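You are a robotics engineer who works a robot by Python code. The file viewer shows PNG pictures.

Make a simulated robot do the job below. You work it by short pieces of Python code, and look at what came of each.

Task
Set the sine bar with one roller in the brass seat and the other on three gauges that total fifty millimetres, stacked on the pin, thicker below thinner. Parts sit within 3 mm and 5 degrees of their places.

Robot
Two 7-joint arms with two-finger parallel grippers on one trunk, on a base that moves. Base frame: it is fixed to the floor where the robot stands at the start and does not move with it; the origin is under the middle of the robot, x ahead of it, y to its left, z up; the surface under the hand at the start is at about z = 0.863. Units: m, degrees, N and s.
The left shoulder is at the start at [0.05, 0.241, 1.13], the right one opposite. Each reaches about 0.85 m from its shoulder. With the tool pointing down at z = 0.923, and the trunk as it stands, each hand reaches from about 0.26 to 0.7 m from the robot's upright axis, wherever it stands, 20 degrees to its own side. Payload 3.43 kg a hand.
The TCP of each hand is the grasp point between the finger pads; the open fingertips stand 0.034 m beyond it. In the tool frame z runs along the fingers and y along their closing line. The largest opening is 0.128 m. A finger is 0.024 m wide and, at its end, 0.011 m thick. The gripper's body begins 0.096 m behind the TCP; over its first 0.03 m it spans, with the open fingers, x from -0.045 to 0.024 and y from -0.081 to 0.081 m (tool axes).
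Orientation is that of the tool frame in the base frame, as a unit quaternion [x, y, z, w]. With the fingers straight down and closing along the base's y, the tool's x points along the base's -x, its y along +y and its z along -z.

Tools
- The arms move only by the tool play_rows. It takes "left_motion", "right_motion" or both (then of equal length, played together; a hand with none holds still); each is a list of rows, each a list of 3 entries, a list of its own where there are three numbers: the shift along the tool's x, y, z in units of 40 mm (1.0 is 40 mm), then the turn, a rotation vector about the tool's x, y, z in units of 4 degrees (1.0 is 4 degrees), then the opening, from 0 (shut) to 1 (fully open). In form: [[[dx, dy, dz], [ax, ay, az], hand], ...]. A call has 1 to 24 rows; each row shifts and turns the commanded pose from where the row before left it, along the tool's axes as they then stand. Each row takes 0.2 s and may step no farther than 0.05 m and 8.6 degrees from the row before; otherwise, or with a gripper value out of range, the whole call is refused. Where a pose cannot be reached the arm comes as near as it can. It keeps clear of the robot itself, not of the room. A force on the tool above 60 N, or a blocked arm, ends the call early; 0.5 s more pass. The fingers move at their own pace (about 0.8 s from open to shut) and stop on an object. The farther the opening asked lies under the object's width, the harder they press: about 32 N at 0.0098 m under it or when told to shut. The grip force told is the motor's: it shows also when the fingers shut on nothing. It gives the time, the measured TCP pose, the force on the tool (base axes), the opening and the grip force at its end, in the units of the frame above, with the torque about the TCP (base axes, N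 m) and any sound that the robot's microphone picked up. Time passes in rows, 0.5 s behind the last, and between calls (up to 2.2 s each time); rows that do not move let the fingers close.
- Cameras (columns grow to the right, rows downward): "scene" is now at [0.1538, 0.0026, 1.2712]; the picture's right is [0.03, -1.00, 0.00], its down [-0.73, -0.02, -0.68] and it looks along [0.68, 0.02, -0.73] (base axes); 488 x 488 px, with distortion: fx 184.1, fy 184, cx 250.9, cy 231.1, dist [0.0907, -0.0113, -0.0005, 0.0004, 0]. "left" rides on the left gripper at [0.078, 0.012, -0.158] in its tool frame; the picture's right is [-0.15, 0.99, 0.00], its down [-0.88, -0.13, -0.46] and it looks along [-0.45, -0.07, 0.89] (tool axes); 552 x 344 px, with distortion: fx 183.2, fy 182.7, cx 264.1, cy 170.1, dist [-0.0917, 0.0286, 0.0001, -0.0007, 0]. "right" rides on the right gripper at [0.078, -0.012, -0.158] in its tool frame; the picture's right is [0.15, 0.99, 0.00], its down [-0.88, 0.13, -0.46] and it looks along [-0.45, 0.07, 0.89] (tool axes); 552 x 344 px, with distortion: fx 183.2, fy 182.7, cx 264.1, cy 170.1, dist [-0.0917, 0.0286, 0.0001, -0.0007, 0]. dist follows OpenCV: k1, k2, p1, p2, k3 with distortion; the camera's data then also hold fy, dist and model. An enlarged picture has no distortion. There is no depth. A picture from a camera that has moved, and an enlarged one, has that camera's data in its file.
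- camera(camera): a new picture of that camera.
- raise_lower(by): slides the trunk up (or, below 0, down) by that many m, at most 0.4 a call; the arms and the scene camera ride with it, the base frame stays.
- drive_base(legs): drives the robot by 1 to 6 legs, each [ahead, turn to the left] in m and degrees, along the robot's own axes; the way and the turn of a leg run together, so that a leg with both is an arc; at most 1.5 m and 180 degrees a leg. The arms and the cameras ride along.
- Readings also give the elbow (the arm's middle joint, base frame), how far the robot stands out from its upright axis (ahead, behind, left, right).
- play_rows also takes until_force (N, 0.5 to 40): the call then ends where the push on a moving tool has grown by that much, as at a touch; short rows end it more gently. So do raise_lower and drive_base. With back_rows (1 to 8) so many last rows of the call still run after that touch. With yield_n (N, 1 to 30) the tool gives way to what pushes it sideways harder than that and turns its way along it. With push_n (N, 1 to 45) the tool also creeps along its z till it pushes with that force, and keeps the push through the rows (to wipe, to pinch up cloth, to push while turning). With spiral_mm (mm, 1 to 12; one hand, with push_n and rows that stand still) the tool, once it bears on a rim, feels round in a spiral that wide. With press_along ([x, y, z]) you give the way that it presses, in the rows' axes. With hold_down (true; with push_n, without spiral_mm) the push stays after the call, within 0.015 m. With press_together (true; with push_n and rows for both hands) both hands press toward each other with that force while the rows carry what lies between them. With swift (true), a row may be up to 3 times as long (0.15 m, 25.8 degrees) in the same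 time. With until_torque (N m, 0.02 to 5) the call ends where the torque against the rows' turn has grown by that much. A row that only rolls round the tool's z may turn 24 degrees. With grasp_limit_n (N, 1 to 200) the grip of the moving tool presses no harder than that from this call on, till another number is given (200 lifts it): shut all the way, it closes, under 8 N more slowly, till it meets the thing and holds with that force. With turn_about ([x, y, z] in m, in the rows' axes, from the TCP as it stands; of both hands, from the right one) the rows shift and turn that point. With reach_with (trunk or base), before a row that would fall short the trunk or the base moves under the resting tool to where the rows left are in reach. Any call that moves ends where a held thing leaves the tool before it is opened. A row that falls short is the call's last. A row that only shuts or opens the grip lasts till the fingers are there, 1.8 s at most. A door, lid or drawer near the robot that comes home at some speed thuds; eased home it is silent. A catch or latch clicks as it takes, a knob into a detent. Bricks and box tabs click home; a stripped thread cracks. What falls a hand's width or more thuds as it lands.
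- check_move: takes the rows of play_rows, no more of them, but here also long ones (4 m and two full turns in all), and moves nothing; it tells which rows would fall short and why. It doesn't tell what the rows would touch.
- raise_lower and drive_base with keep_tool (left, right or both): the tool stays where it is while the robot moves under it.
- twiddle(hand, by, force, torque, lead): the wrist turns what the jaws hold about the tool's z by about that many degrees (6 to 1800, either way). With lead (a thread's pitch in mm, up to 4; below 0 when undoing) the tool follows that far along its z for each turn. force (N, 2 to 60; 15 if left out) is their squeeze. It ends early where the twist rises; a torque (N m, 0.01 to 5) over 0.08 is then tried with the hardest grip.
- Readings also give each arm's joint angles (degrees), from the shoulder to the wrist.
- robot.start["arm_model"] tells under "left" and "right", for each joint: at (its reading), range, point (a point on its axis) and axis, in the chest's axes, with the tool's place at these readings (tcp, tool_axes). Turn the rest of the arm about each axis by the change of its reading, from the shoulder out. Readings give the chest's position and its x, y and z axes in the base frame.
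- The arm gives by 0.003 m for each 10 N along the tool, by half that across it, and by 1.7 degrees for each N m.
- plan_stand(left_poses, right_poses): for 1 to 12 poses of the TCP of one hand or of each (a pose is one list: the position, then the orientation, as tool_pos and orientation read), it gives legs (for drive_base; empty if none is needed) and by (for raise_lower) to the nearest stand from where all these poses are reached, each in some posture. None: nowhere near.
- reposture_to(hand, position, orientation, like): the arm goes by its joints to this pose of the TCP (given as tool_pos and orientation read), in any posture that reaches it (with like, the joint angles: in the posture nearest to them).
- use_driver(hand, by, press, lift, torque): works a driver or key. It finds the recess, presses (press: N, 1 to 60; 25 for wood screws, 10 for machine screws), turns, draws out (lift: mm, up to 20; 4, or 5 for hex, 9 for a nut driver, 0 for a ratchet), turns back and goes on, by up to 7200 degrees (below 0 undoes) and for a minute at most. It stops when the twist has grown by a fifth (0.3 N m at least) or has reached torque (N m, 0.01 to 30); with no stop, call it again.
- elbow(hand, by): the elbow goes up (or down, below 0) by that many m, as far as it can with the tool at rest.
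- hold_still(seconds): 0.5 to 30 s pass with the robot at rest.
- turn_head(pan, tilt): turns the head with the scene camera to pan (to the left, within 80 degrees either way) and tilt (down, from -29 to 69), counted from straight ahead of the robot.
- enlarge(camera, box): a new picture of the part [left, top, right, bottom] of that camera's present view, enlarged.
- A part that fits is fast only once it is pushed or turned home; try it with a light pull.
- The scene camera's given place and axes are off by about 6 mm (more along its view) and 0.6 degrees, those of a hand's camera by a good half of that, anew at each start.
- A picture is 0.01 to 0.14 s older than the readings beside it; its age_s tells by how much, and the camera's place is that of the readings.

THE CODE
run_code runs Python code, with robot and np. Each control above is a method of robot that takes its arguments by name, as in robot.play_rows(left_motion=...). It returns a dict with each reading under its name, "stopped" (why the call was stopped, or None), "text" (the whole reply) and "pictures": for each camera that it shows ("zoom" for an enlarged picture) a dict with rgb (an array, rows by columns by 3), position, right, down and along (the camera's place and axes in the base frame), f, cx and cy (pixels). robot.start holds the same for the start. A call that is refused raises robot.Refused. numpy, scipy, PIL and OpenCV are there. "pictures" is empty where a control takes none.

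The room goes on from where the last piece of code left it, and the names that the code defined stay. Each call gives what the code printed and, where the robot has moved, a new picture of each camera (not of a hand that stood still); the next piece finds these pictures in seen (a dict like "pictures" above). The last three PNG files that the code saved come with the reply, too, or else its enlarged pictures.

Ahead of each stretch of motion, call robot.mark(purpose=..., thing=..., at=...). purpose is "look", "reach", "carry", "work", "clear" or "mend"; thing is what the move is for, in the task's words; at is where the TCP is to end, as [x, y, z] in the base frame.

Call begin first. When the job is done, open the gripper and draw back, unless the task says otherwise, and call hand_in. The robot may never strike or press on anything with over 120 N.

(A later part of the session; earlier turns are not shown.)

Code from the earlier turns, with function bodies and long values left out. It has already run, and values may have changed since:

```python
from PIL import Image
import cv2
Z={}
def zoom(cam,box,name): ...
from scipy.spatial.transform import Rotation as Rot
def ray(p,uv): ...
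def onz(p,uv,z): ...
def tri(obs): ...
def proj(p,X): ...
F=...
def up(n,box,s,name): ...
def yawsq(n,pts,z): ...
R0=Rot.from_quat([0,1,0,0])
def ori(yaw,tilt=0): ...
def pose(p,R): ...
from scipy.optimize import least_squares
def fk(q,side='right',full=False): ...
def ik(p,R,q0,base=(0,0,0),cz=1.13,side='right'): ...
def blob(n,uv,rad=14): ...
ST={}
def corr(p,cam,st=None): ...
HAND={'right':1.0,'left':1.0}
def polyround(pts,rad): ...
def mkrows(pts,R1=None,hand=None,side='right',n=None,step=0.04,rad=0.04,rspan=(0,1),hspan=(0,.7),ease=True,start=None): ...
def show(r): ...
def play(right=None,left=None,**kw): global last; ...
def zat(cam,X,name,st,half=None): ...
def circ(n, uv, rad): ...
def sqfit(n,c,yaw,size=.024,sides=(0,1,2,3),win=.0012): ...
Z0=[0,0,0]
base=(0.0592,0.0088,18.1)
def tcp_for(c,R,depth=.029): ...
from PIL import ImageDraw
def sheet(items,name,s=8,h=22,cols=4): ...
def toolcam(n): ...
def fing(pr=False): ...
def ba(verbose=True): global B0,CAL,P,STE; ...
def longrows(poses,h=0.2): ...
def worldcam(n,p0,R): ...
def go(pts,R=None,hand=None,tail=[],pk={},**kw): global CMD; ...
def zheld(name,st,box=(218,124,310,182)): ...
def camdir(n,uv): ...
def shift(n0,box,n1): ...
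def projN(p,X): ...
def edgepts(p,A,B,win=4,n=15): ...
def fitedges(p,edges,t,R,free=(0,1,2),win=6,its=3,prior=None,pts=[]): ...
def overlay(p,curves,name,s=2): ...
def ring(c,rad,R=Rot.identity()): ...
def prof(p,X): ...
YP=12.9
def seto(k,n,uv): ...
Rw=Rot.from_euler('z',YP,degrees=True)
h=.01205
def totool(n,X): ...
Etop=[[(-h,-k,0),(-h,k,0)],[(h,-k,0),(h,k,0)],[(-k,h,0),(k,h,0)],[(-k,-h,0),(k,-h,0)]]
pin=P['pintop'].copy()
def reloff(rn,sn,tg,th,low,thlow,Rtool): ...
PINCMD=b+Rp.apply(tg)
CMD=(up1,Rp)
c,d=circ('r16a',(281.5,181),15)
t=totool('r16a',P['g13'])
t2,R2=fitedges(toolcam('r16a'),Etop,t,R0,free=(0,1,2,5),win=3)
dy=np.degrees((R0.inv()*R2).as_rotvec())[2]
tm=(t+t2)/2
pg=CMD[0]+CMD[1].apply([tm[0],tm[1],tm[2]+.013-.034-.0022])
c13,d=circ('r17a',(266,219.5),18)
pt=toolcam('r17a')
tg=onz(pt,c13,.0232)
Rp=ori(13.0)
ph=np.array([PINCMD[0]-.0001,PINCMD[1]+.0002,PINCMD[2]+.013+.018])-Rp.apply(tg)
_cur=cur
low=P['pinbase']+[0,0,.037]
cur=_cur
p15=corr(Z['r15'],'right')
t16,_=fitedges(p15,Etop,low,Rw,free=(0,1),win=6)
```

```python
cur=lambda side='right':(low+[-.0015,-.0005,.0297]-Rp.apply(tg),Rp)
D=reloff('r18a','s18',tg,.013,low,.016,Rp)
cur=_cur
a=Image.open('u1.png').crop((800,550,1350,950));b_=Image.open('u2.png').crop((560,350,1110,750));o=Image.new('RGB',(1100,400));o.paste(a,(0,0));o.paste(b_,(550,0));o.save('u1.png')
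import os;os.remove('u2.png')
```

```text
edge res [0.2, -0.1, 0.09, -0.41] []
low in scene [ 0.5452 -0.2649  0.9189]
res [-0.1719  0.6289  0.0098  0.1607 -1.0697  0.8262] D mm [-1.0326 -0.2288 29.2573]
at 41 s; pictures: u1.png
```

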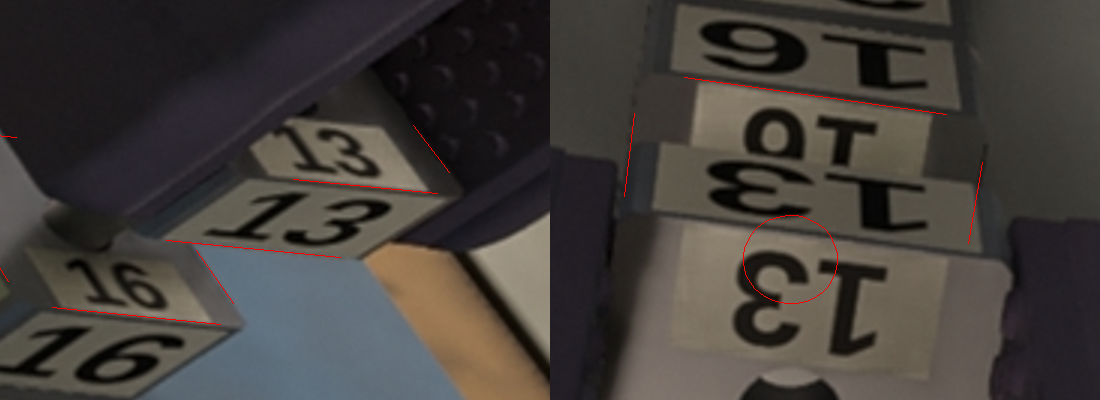

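```python
a=CMD[0]+[.0011,.0005,-.0042]
b=a+[0,0,-.0127]
r=go([a,b],rad=.001,n=4,ease=False,pk=dict(until_force=5))
print(b)
zheld('r19a','r19',(218,118,310,176));print(shift('r18a',(215,175,330,315),'r19a'));zat('scene',pin+[0,0,-.015],'s19','s19')
```

```text
t 42.4 stop None pos [0.5464, -0.2652, 0.956] ypr [12.74  0.19  0.37] F [-2.7, -1.4, 0.4] T [-0.06, 0.11, 0.0] w 0.0238 gf 25.0 q [125.9, 80.7, -117.9, 111.5, 98.2, -95.1, 35.1] chest [0.0591, 0.0096, 1.1307]
   right joints allow a turn about the tool's z of [130.0, -200.0]
[ 0.5473 -0.2647  0.9569]
(0, 0, 0.9874922633171082)
at 42 s; pictures: scene, right, r19a.png, s19.png
```

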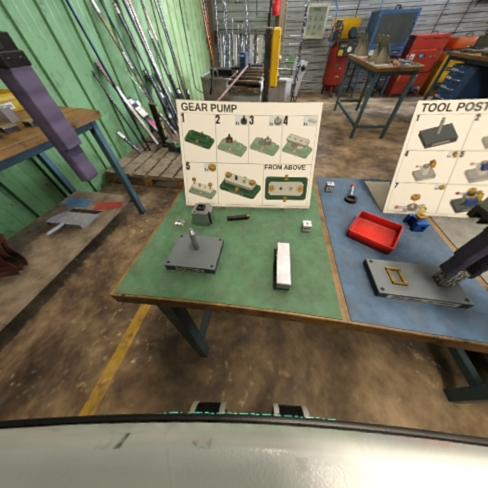

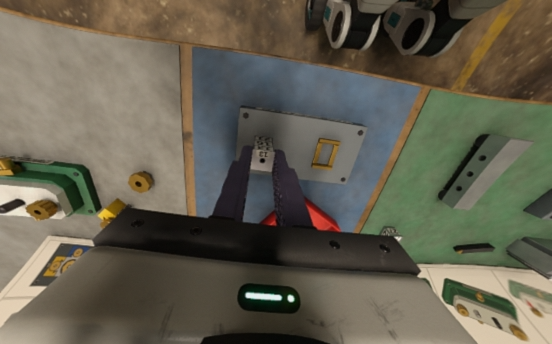

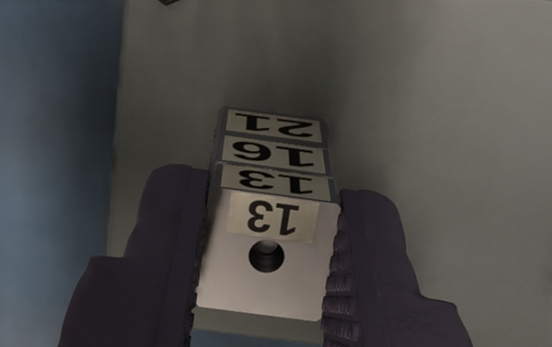

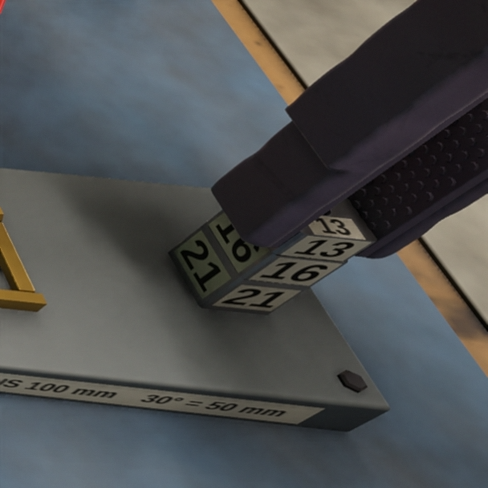

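```python
ux=Rw.apply([1,0,0]);uy=Rw.apply([0,1,0]);PB=P['pinbase'].copy()
zat('right',PB+uy*.087,'r19b','r19');BC=(P['barNL']+P['barNR']+P['barFL']+P['barFR'])/4
zat('right',BC+[0,0,-.015],'r19c','r19',1.4)
def rect(p,o,ex,ey,xr,yr,s=12):
    xs=np.arange(xr[0],xr[1],1/s);ys=np.arange(yr[0],yr[1],1/s);X,Y=np.meshgrid(xs,ys)
    uv=projN(p,o+X.reshape(-1,1)*ex/1000+Y.reshape(-1,1)*ey/1000).reshape(*X.shape,2).astype(np.float32)
    a=cv2.remap(p['rgb'],uv[...,0],uv[...,1],cv2.INTER_CUBIC);a=((a/255.)**.6*255).astype(np.uint8);im=Image.fromarray(a);d=ImageDraw.Draw(im)
    for x in range(int(np.ceil(xr[0]/5))*5,int(xr[1]),5):
        d.text(((x-xr[0])*s,0),str(x),fill='red')
        for y in range(int(np.ceil(yr[0]/5))*5,int(yr[1]),5):
            u,v=(x-xr[0])*s,(y-yr[0])*s;d.rectangle((u-1,v-1,u+1,v+1),fill='red');d.text((0,v),str(y),fill='red')
    return im
def cat(ims,name,vert=False):
    W=max(i.width for i in ims) if vert else sum(i.width for i in ims);H=sum(i.height for i in ims) if vert else max(i.height for i in ims);o=Image.new('RGB',(W,H));x=0
    for i in ims:o.paste(i,(0,x) if vert else (x,0));x+=i.height if vert else i.width
    o.save(name+'.png')
seto('b4','r13b',(109.5,43.5));seto('b3','r13b',(474,97.5));seto('b1','r13b',(417.5,248.5));ba(False);PB=P['pinbase'].copy();print(PB,[Rw.inv().apply(P[k]-PB)*1000 for k in ['b1','b2','b3','b4']])
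cat([rect(corr(Z[n],*ST[n]),PB+[0,0,.005],uy,ux,(66,108),(-28,28)) for n in ['r8c','r13b','r1p']],'u1')
e=(P['barFL']+P['barFR']-P['barNL']-P['barNR']);YB=np.degrees(np.arctan2(e[1],e[0]));print(BC,YB,np.linalg.norm(e)/2);RB=Rot.from_euler('z',YB,degrees=True);bx=RB.apply([1,0,0]);by=RB.apply([0,1,0])
cat([rect(corr(Z[n],*ST[n]),BC+by*s_*.015,bx,np.array([0,0,-1.]),(-68,68),(-4,38),10) for n,s_ in [('r19c',-1),('l1b',1)]],'u2',True)
```

```text
[ 0.5449 -0.265   0.8819] [array([ 35.939 , 126.2363,   1.5522]), array([ 35.8823, -25.9397,   1.4711]), array([-36.2173, 126.1351,   1.6737]), array([-36.0853, -26.1486,   1.4504])]
[0.4671 0.0649 0.896 ] 12.90817490172234 0.11735487564286459
at 42 s; pictures: r19c.png, u1.png, u2.png
```

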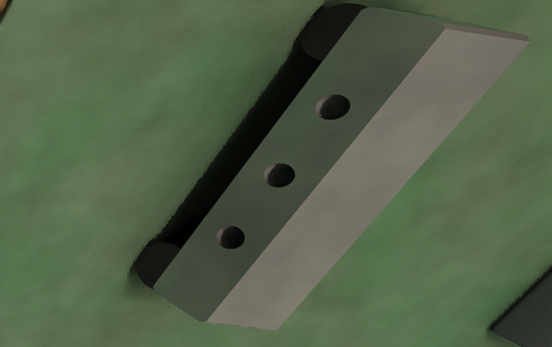

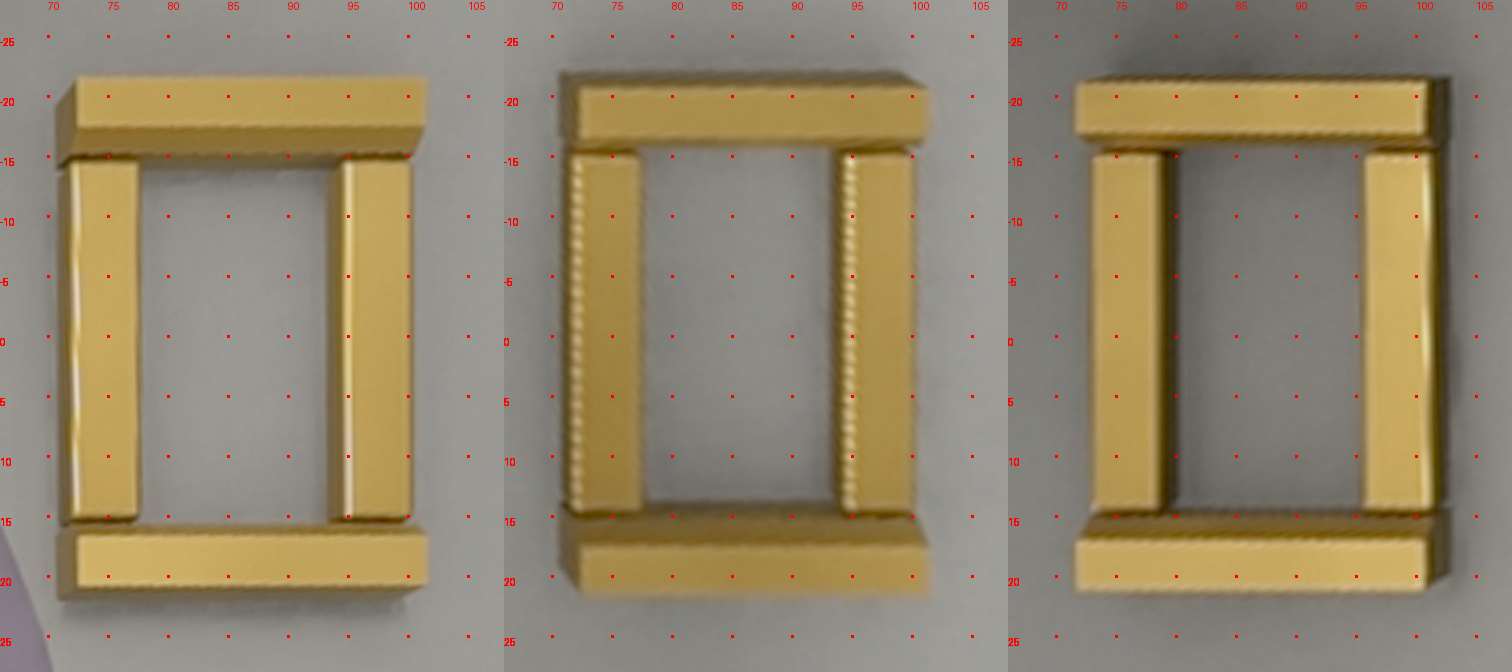

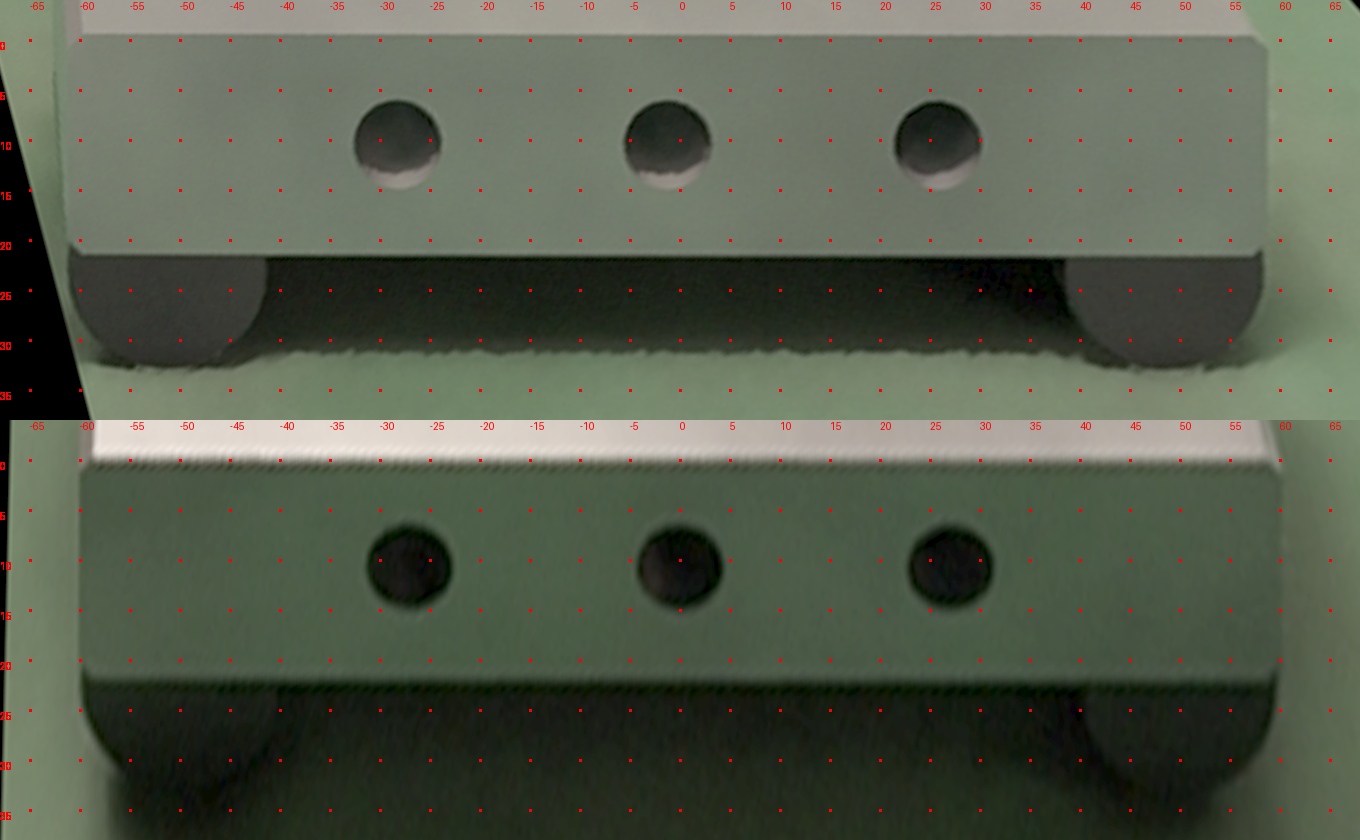

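```python
SEAT=PB+uy*.0866-ux*.0002+[0,0,.010]
Rbf=Rot.from_euler('ZY',[YP-90,-30],degrees=True)
BF=SEAT-Rbf.apply([-.05,0,-.023]);print(BF,BF+Rbf.apply([.05,0,-.023])-PB)
pgb=BC+[0,0,.006];Rgb=ori(YB)
Rf=Rbf*R0;pf=BF+Rbf.apply([0,0,.006])
print(ik(pf,Rf,np.array([100,83,-90,112,107,-90,126.]),base))
ps=[(b+[0,0,.03],Rp),(pgb+[0,0,.05],Rgb),(pgb,Rgb),(pgb+[0,0,.06],Rgb),(pf+[0,0,.03],Rf),(pf,Rf),(pf+[0,0,.08],Rf)]
print(robot.check_move(right_motion=longrows(ps))['text'])
```

```text
[ 0.5325 -0.2116  0.9369] [-0.0002 -0.      0.06  ]
(array([ 121.1234,   52.2601, -123.9782,  119.3075,   89.9904, -101.2895,  155.4394]), np.float64(0.001166654430789624))
every row is in reach
at 42 s; pictures: scene
```

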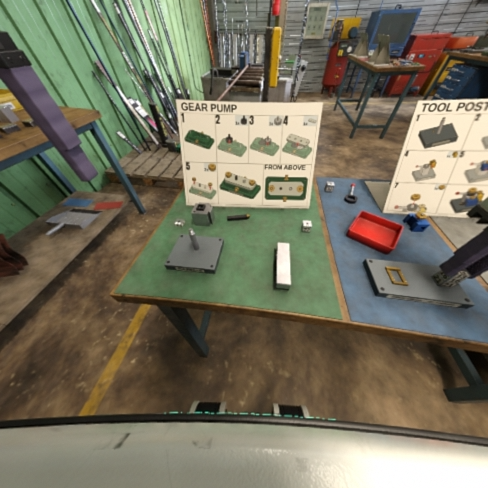

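```python
up1=b+[0,0,.028]
robot.mark(purpose='clear',thing='13 mm gauge',at=up1.tolist())
HAND['right']=0.42
r=play([[Z0,Z0,0.42]]+mkrows([up1],start=CMD,n=2));CMD=(up1,Rp)
zat('right',pin+[0,0,-.005],'r20','r20')
if r['stopped'] is None:
    robot.mark(purpose='reach',thing='sine bar',at=pgb.tolist())
    r=go([[BC[0]+.015,BC[1]-.06,.985],[BC[0]+.0007,BC[1]+.0005,.952]],Rgb,rad=.05,step=.045)
    zat('right',BC+[-.012,0,-.005],'r21','r21',2.1);zat('scene',pin+[0,0,-.015],'s21','s21')
```

```text
t 43.8 stop None pos [0.5477, -0.2653, 0.9836] ypr [12.74  0.19  0.37] F [-0.8, 0.0, 0.0] T [0.02, -0.01, 0.02] w 0.0535 gf 0.0 q [132.1, 79.3, -120.0, 110.0, 101.2, -98.4, 35.0] chest [0.0593, 0.0097, 1.1302]
   right joints allow a turn about the tool's z of [130.0, -200.0]
t 46.5 stop None pos [0.468, 0.0656, 0.9515] ypr [12.74  0.2   0.25] F [-0.2, 0.3, 0.2] T [-0.02, 0.01, 0.01] w 0.0535 gf 0.0 q [118.3, 23.9, -112.2, 106.1, 113.2, -74.3, 79.4] chest [0.0586, 0.0087, 1.1313]
   right joints allow a turn about the tool's z of [120.0, -250.0]
at 46 s; pictures: scene, right, r20.png, r21.png, s21.png
```

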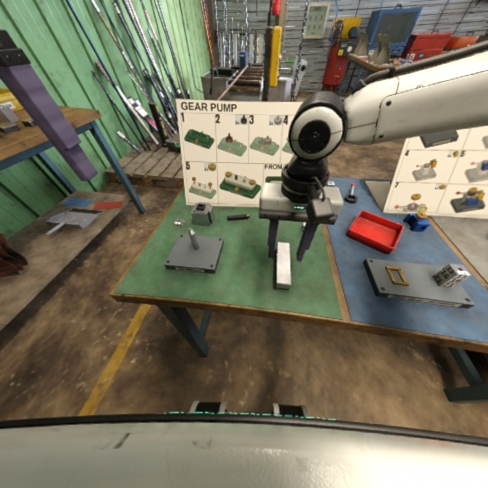

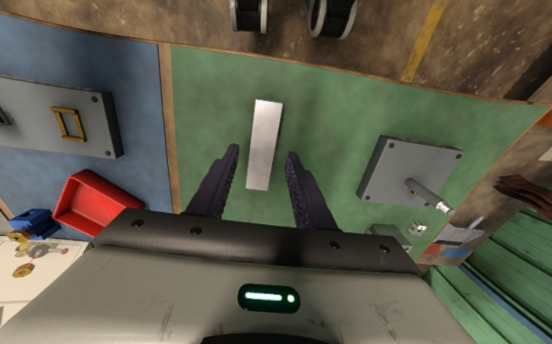

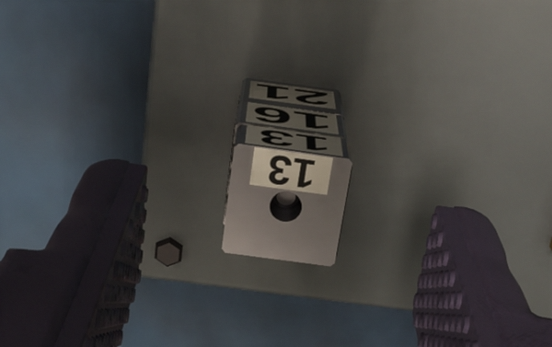

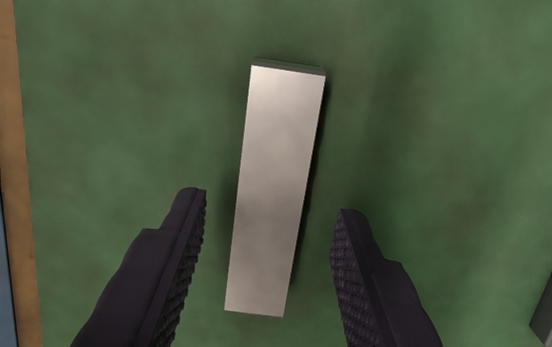

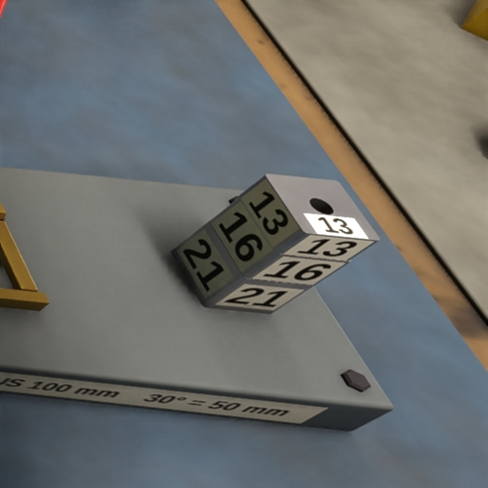

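```python
EB=[[(-.0587,-.012,0),(-.0587,.012,0)],[(.0587,-.012,0),(.0587,.012,0)],[(-.055,.015,0),(.055,.015,0)],[(-.055,-.015,0),(.055,-.015,0)]]
t=totool('r21',BC);print(t)
t2,R2=fitedges(toolcam('r21'),EB,t,R0,free=(0,1,2,5),win=4);dy=np.degrees((R0.inv()*R2).as_rotvec())[2];print(t2,dy)
assert np.abs(t2[:2]).max()<.003 and abs(dy)<1.5 and abs(t2[2]-.055)<.003
tm=(t+2*t2)/3
pg=CMD[0]+CMD[1].apply([tm[0],tm[1],tm[2]-.006]);print(pg)
r=go([pg],ori(YB+dy),n=4,tail=[[Z0,Z0,0.0]],pk=dict(grasp_limit_n=200))
zheld('r22','r22',(170,82,360,200))
```

```text
[-0.0002 -0.0006  0.0557]
edge res [0.01, -0.1, -0.2, 0.21] []
[ 0.0006 -0.0007  0.0544] 0.25707534770195295
[0.4677 0.0647 0.9032]
t 48.6 stop None pos [0.4684, 0.0651, 0.9019] ypr [13.09  0.21  0.14] F [0.2, 0.7, 0.5] T [0.0, 0.05, 0.03] w 0.03 gf 32.1 q [114.3, 22.7, -116.4, 107.5, 107.9, -68.5, 81.2] chest [0.0585, 0.0088, 1.131]
   right joints allow a turn about the tool's z of [110.0, -250.0]
at 49 s; pictures: scene, right, r22.png
```

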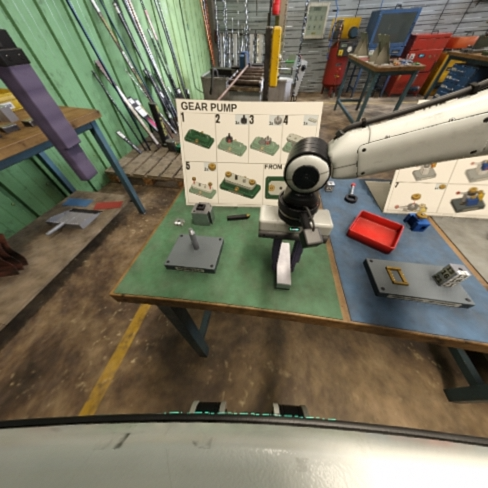

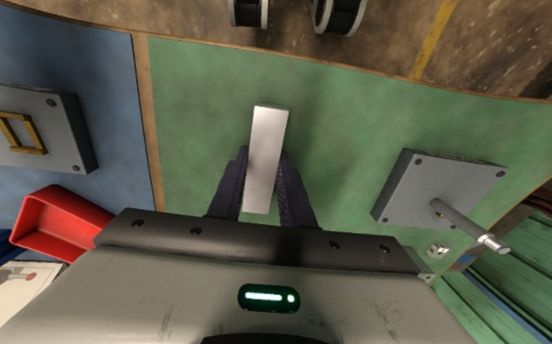

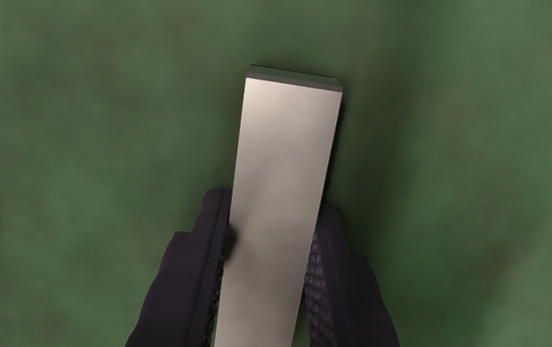

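```python
zheld('r22','r22',(160,92,370,224))
tb,Rb_=fitedges(toolcam('r22'),EB,np.array([0,0,.006]),R0,free=(0,1,2,5),win=4);print(tb,np.degrees((R0.inv()*Rb_).as_rotvec()))
Rf=Rbf*Rb_.inv();pf=BF-Rf.apply(tb)+[.0008,0,.0005];print(pf)
pts=[CMD[0]+[0,0,.07],pf+[0,0,.04],pf+[0,0,.014]]
KW=dict(rad=.03,n=22,rspan=(.13,.88))
rows=mkrows(pts,Rf,start=CMD,**KW)
p_,R_=CMD
for w in rows:
    p_=p_+R_.apply(np.array(w[0])*.04);R_=R_*Rot.from_rotvec(np.radians(np.array(w[1])*4))
    lo,hi=[Rw.inv().apply(p_+R_.apply(tb+Rb_.apply([s*.05,0,-.023]))-PB)*1000-[0,0,10] for s in (-1,1)]
    print(lo.round(0),hi.round(0),round(np.linalg.norm(w[1])*4,1))
print(robot.check_move(right_motion=rows)['text'])
```

```text
edge res [0.09, -0.09, -0.32, 0.21] []
[ 0.0003 -0.0001  0.0058] [ 0.      0.     -0.1797]
[ 0.5328 -0.2091  0.9425]
[-52. 338. -16.] [ 48. 339. -16.] 0.0
[-52. 338. -10.] [ 48. 339. -10.] 0.0
[-52. 338.   0.] [ 48. 339.   0.] 0.0
[-52. 338.  14.] [ 48. 339.  14.] 0.0
[-52. 338.  31.] [ 48. 336.  32.] 1.0
[-50. 330.  45.] [ 49. 316.  49.] 7.4
[-48. 314.  49.] [ 48. 289.  57.] 7.6
[-45. 297.  49.] [ 47. 260.  61.] 7.6
[-42. 279.  47.] [ 45. 232.  64.] 7.6
[-38. 261.  46.] [ 42. 204.  67.] 7.6
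[-33. 243.  45.] [ 38. 177.  70.] 7.6
[-28. 223.  44.] [ 33. 150.  74.] 7.6
[-23. 203.  43.] [ 28. 125.  77.] 7.6
[-18. 183.  42.] [ 22. 100.  80.] 7.6
[-12. 162.  41.] [16. 75. 83.] 7.6
[ -7. 140.  40.] [ 9. 52. 86.] 7.6
[ -1. 117.  40.] [ 2. 30. 89.] 7.4
[ 0. 99. 39.] [ 0. 13. 89.] 2.2
[ 1. 88. 32.] [ 1.  1. 82.] 0.0
[ 1. 86. 22.] [ 1. -0. 72.] 0.0
[ 1. 86. 16.] [ 1. -0. 66.] 0.0
[ 1. 86. 14.] [ 1. -0. 64.] 0.0
every row is in reach
at 49 s; pictures: scene, r22.png
```

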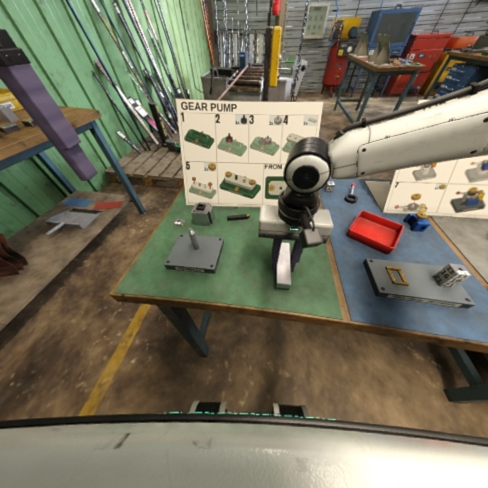

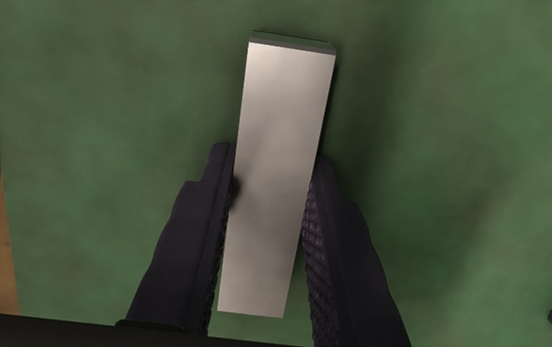

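```python
robot.mark(purpose='carry',thing='sine bar',at=pf.tolist())
r=go(pts,Rf,**KW)
zheld('r23','r23',(160,92,370,224))
zat('right',SEAT,'r23b','r23');zat('scene',BF+[0,0,-.025],'s23','s23',1.2)
```

```text
t 53.3 stop None pos [0.5338, -0.2103, 0.9542] ypr [-77.17 -29.67  -0.21] F [0.0, -0.4, -6.0] T [0.05, 0.0, -0.04] w 0.0299 gf 31.7 q [130.7, 48.7, -133.5, 118.7, 95.1, -96.0, 153.7] chest [0.059, 0.0085, 1.1315]
   right joints allow a turn about the tool's z of [20.0, -320.0]
at 53 s; pictures: scene, right, r23.png, r23b.png, s23.png
```

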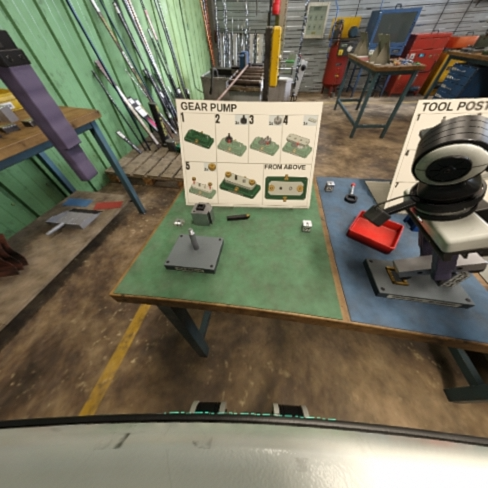

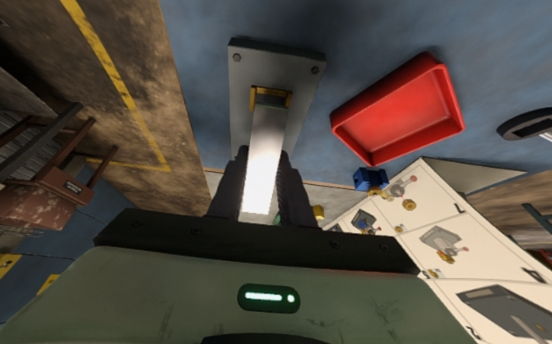

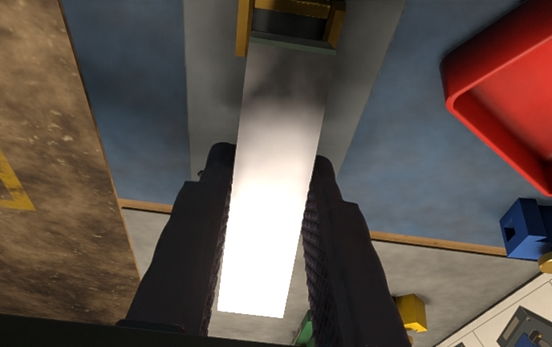

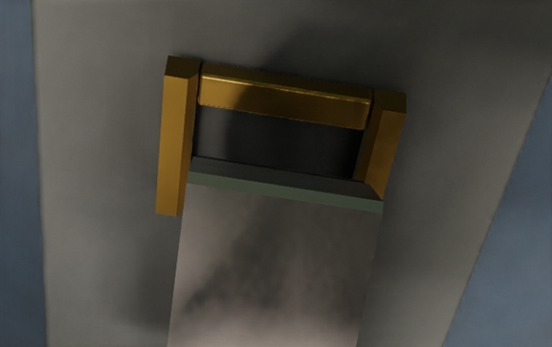

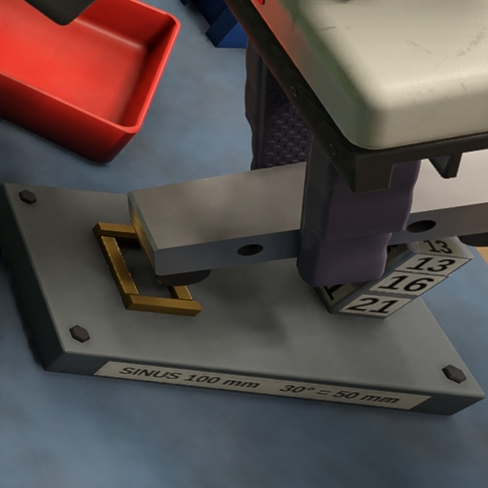

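```python
zat('right',PB+uy*.115,'r23c','r23',1.2);zat('scene',SEAT+[0,0,.005],'s23b','s23')
tb2,Rb2=fitedges(toolcam('r23'),EB,tb,Rb_,free=(0,1,2,4,5),win=2.5);print(tb2,np.degrees((Rb_.inv()*Rb2).as_rotvec()))
tb0,Rb0=fitedges(toolcam('r22'),EB,tb,Rb_,free=(0,1,2,4,5),win=2.5);print(tb0,np.degrees((Rb_.inv()*Rb0).as_rotvec()))
pr=corr(Z['r23b'],'right')
for uv in [(165,76),(188,79),(155,214),(383,110),(406,113)]:print(uv,Rw.inv().apply(onz(pr,uv,PB[2]+.0056)-PB)*1000)
def toworld(n,X):
    pw=corr(Z[n],*ST[n]);pt=toolcam(n);d=np.array(X)-pt['position'];return pw['position']+sum((d@pt[k])*pw[k] for k in ('right','down','along'))
for s in (-1,1):print(Rw.inv().apply(toworld('r23',tb+Rb_.apply([s*.05,0,-.023]))-PB)*1000)
```

```text
edge res [0.0, 0.02, -0.09, -0.02] []
[ 0.0006 -0.0002  0.0047] [0.     0.7856 0.0167]
edge res [-0.0, 0.0, -0.09, 0.0] []
[ 0.0005 -0.0002  0.0048] [0.     0.6992 0.0379]
(165, 76) [-21.7163 101.046    5.6   ]
(188, 79) [-17.7467 101.1636   5.6   ]
(155, 214) [-21.881   71.7975   5.6   ]
(383, 110) [ 16.4126 101.1341   5.6   ]
(406, 113) [ 20.4626 101.2532   5.6   ]
[-0.1327 87.1052 23.5987]
[-0.5934  0.2211 73.1142]
at 53 s; pictures: r23c.png, s23b.png
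```

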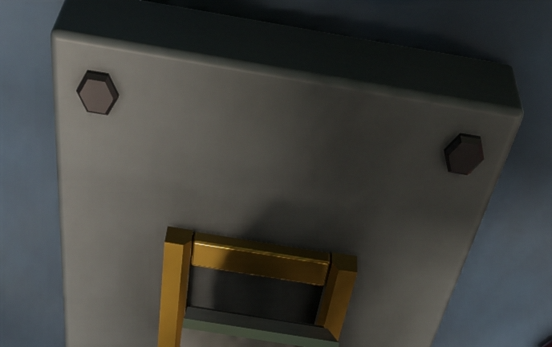

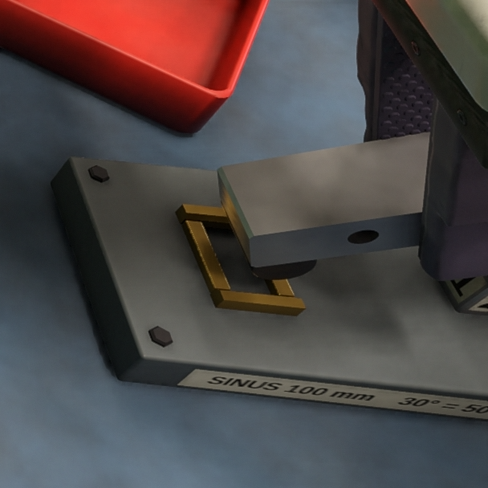

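```python
seto('b3','r23c',(96.5,95.5));seto('b1','r23c',(465.5,157));seto('b1','s23b',(99.5,172.5));seto('b3','s23b',(161.5,335))
F['sNL']=[('r23b',(165,76)),('s23b',(222.5,299.5)),('r8c',(259,100))]
F['sFL']=[('r23b',(406,113)),('s23b',(180.5,204)),('r8c',(259,237))]
F['sNR']=[('r23b',(155,214)),('s23b',(307,308)),('r8c',(165,87))]
F['hbN']=[('r23b',(187,182)),('s23b',(254,236))]
F['hbF']=[('r23b',(382,213)),('s23b',(222,167))]
ba(False)
for k in ['b1','b3','sNL','sFL','sNR','hbN','hbF','pinbase']:print(k,(Rw.inv().apply(P[k]-PB)*1000).round(2),[ (proj(corr(Z[n],*ST[n]),P[k])-uv).round(1) for n,uv in F[k][-3:]])
print('goal corner',Rw.inv().apply(BF+Rbf.apply([-.0587,0,0])-PB)*1000)
for s in (-1,1):print(Rw.inv().apply(toworld('r23',tb+Rb_.apply([s*.05,0,-.023]))-PB)*1000)
```

```text
b1 [ 35.92 126.33   1.61] [array([ 0.1, -0. ]), array([-0.8,  0.1]), array([-0.4, -0.3])]
b3 [-36.34 126.27   1.76] [array([ 0.1, -0.1]), array([0.3, 0.3]), array([-0.2,  0.3])]
sNL [-21.15 101.39   6.25] [array([ 0.2, -0.4]), array([ 0.7, -0.3]), array([-0.1, -0.2])]
sFL [ 20.78 101.48   6.03] [array([ 0.2, -0.5]), array([ 1.1, -0.2]), array([-0. , -0.1])]
sNR [-21.27  72.14   6.18] [array([0.3, 0.3]), array([-0.5,  0.3]), array([-0. , -0.5])]
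hbN [-14.38 105.2   38.27] [array([-0. ,  0.2]), array([-0.4,  0.2])]
hbF [ 15.77 104.58  37.75] [array([-0. ,  0.1]), array([-0.3,  0.1])]
pinbase [-0.11  0.11  0.07] [array([-1.2,  0.8]), array([-0.3, -0.4]), array([-0.4,  0.2])]
goal corner [ -0.2    105.6344  25.5686]
[ 0.3136 86.755  23.2532]
[-0.117  -0.1272 72.7723]
at 53 s; pictures: none, as the robot has not moved
```

```python
a=CMD[0]-ux*.00065+uy*.0003+[0,0,-.004]
b=a+[0,0,-.0108]
r=go([a,b],rad=.001,n=5,ease=False,pk=dict(until_force=7.5))
print(b)
zheld('r24','r24',(160,70,370,224));zat('right',SEAT,'r24b','r24');zat('scene',BF+[0,0,-.025],'s24','s24',1.0)
```

```text
t 55.1 stop stopped in row 5 (right hand): the force on the tool changed by as much as was asked; the commanded pose now lies on the row's line, as far along as the tool got pos [0.533, -0.2091, 0.9433] ypr [-77.07 -29.72  -0.33] F [-0.6, 0.5, -6.2] T [0.0, -0.02, 0.0] w 0.0299 gf 32.0 q [126.7, 50.1, -130.5, 119.0, 92.7, -97.3, 154.8] chest [0.0592, 0.0101, 1.1294]
   right joints allow a turn about the tool's z of [10.0, -320.0]
   stopped in row 5 (right hand) the force on the tool changed by as much as was asked; the commanded pose now lies on the row's line, as far along as the tool got
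[ 0.5321 -0.2089  0.9417]
at 55 s; pictures: scene, right, r24.png, r24b.png, s24.png
```

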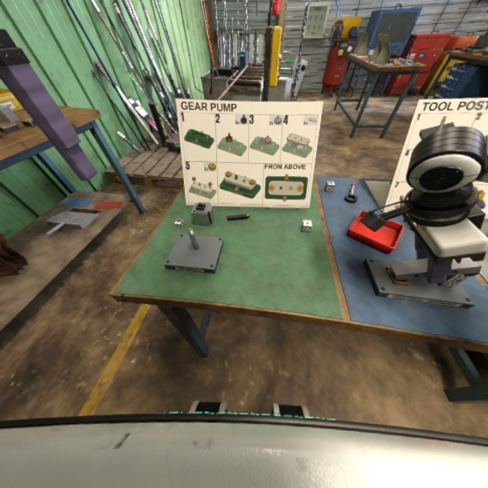

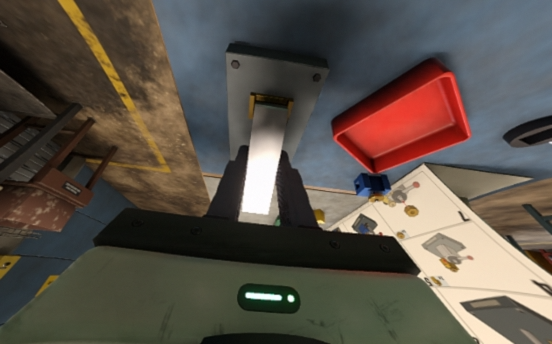

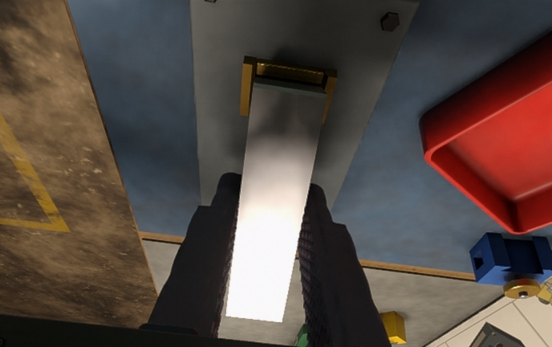

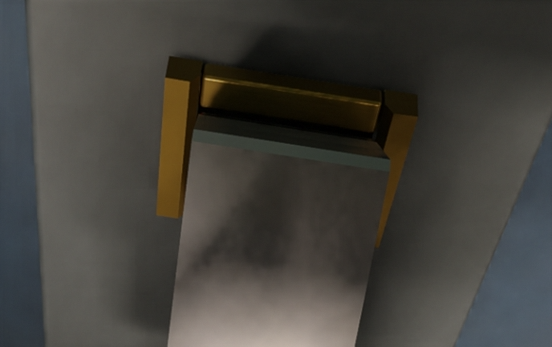

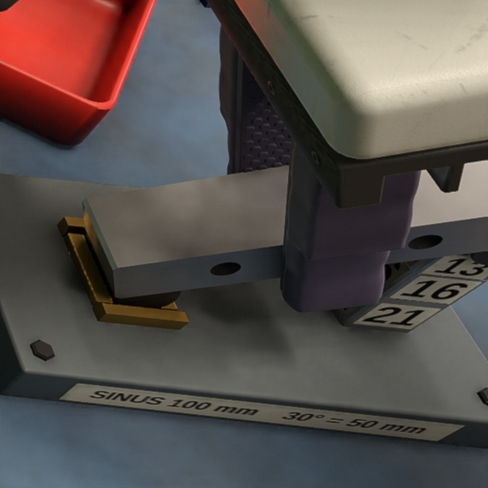

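```python
def regcam(n,obs):
    p=corr(Z[n],ST[n][0])
    def f(x):
        q=dict(p);q['position']=p['position']+x
        return np.r_[np.concatenate([proj(q,P[k])-uv for k,uv in obs])/.7,x/.0007]
    s=least_squares(f,np.zeros(3),x_scale=.001);print(n,s.x*1000,(s.fun[:-3]*.7).round(1));p['position']=p['position']+s.x;return p
pr=regcam('r24b',[('sNL',(165,77.5)),('sFL',(418,116)),('sNR',(156.5,215.5))])
ps=regcam('s24',[('sNL',(104,313)),('sNR',(189,321.5)),('sFL',(63,217)),('b3',(43,348.5))])
for a_,b_ in [((193,139),(116,267)),((389,171),(86,199))]:
    X,e=tri([(pr,a_),(ps,b_)]);print(Rw.inv().apply(X-PB)*1000,e)
pt=toolcam('r24b')
for s in (-1,1):
    d=tb+Rb_.apply([s*.05,0,-.023])-pt['position'];X=pr['position']+sum((d@pt[k])*pr[k] for k in ('right','down','along'));print(Rw.inv().apply(X-PB)*1000)
```

```text
r24b [-0.5411  0.5328 -0.2777] [ 0.6 -0.1 -0.2 -0.6 -0.6  0.7]
s24 [-0.265  -0.1746  0.1897] [ 0.9 -0.3 -0.1  0.4 -0.2 -0.6 -0.6  0.5]
[-14.896  106.0723  26.883 ] [0.0836 0.0836]
[ 15.0856 104.9926  25.9003] [0.0435 0.0435]
[-0.3136 86.9463 11.2162]
[-0.7221  0.1159 60.8087]
at 55 s; pictures: none, as the robot has not moved
```

```python
CMD=(CMD[0],Rf)
r=go([CMD[0]+[0,0,-.0016]],n=3,ease=False,pk=dict(until_force=14))
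zat('right',SEAT,'r25b','r25');zat('scene',BF+[0,0,-.025],'s25','s25',1.0)
```

```text
t 56.0 stop None pos [0.5327, -0.2086, 0.9432] ypr [-77.24 -29.93   0.03] F [1.3, -0.7, -1.1] T [0.15, -0.01, 0.01] w 0.0299 gf 31.3 q [126.6, 50.0, -130.5, 119.2, 92.5, -97.3, 155.1] chest [0.059, 0.01, 1.1296]
   right joints allow a turn about the tool's z of [10.0, -320.0]
at 56 s; pictures: scene, r25b.png, s25.png
```

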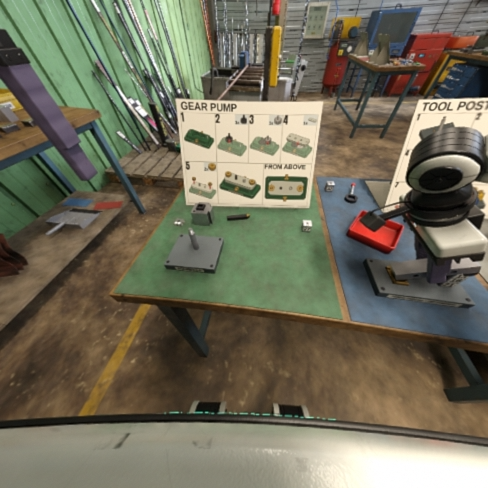

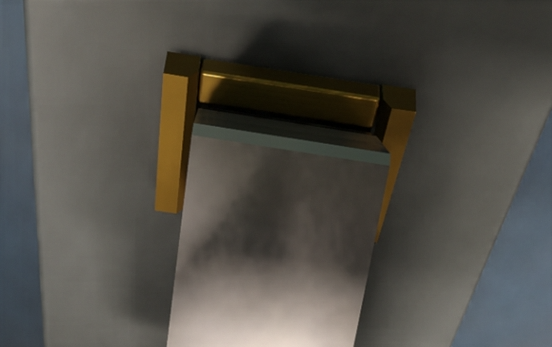

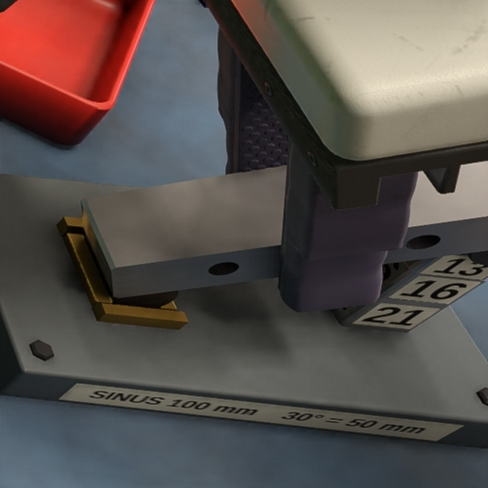

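```python
up1=CMD[0]+[0,0,.115]
robot.mark(purpose='clear',thing='sine bar',at=up1.tolist())
HAND['right']=0.5
Ru=ori(YP-90,-15)
rows=[[Z0,Z0,0.5]]+mkrows([up1],Ru,start=CMD,n=6,rspan=(.3,1))
c=robot.check_move(right_motion=rows)['text'];print(c)
assert c.startswith('every')
r=play(rows);CMD=(up1,Ru)
zat('right',BF+[0,0,-.02],'r26','r26',1.5);zat('right',SEAT,'r26b','r26');zat('scene',BF+[0,-.012,-.02],'s26','s26',1.35)
```

```text
every row is in reach
t 58.7 stop None pos [0.5341, -0.2092, 1.0581] ypr [-77.41 -14.49   0.12] F [-0.3, -0.3, -0.8] T [0.02, -0.04, 0.02] w 0.0639 gf 0.0 q [140.3, 59.4, -121.2, 111.5, 107.5, -105.6, 140.1] chest [0.0613, 0.0098, 1.1286]
   right joints allow a turn about the tool's z of [30.0, -310.0]
at 59 s; pictures: scene, right, r26.png, r26b.png, s26.png
```

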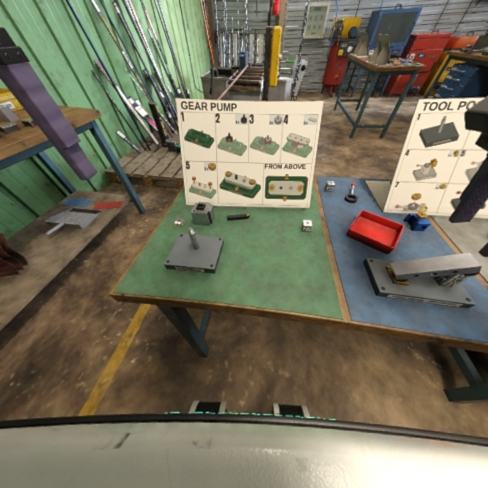

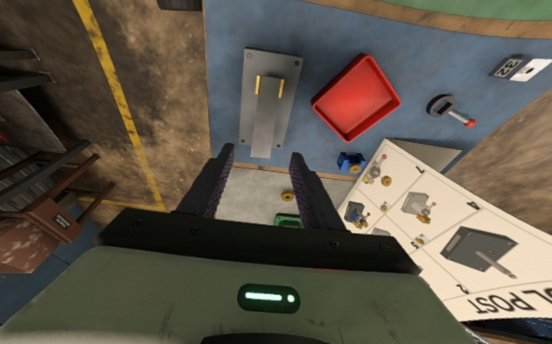

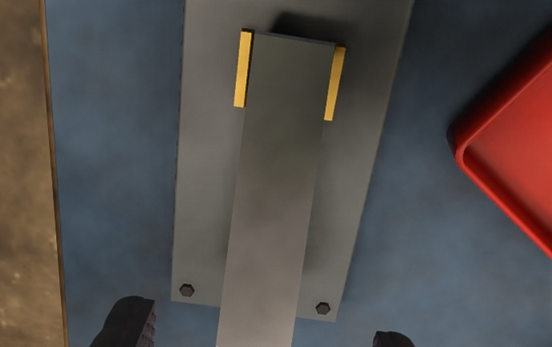

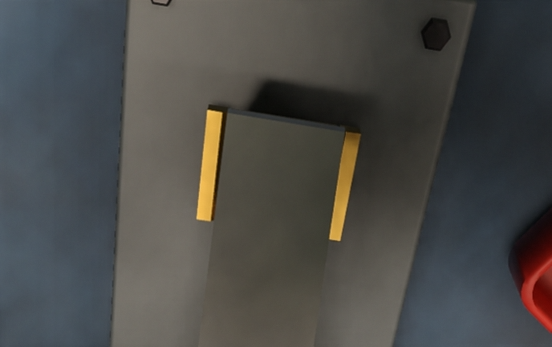

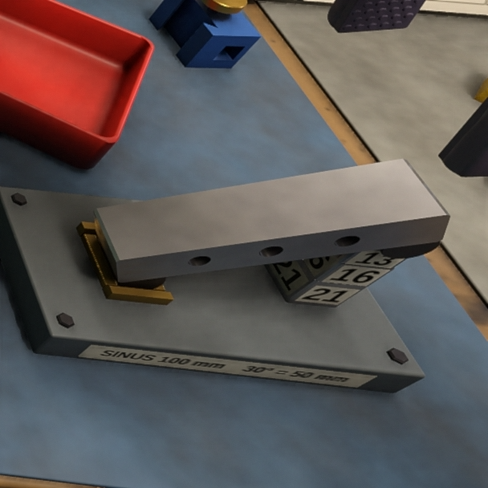

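```python
zat('right',BF+[0,-.005,-.005],'r26c','r26',2.1)
ps=regcam('s26',[('b1',(19,198.5)),('b3',(66,319)),('b4',(398,354.5)),('sNR',(173,300))])
pr=regcam('r26',[('b4',(186.5,290)),('b2',(323,308.5)),('sNL',(241,31)),('sNR',(233.5,105.5))])
pr2=corr(Z['r26c'],'right');pr2['position']=pr['position']
top=[BF+Rbf.apply([(-.0587,-.015,0),(.0587,-.015,0),(.0587,.015,0),(-.0587,.015,0),(-.0587,-.015,0)])]
Rx=Rbf*Rot.from_euler('x',90,degrees=True)
st=[PB+Rw.apply([(-h,h,z),(-h,-h,z)]) for z in (0,.021,.037)]
overlay(ps,top+[ring(BF+Rbf.apply([s*.05,-.015,-.023]),.01,Rx) for s in(-1,1)]+st,'u1',3);overlay(pr2,top,'u2',2)
t_,R_=fitedges(ps,EB,BF,Rbf,free=(0,1,5),win=4);print((t_-BF)*1000,np.degrees((Rbf.inv()*R_).as_rotvec()))
```

```text
s26 [-0.3803 -0.0256  0.326 ] [-0.2 -0.5 -0.6  0.4  0.2  0.7  0.6 -0.7]
r26 [0.8155 0.7186 0.0109] [-0.   0.4 -0.3 -0.1  0.5 -0.5  0.1  0.1]
edge res [-0.1, 0.1, -0.29, 0.22] []
[ 0.5434 -0.2959  0.    ] [ 0.      0.     -0.2789]
at 59 s; pictures: r26c.png, u1.png, u2.png
```

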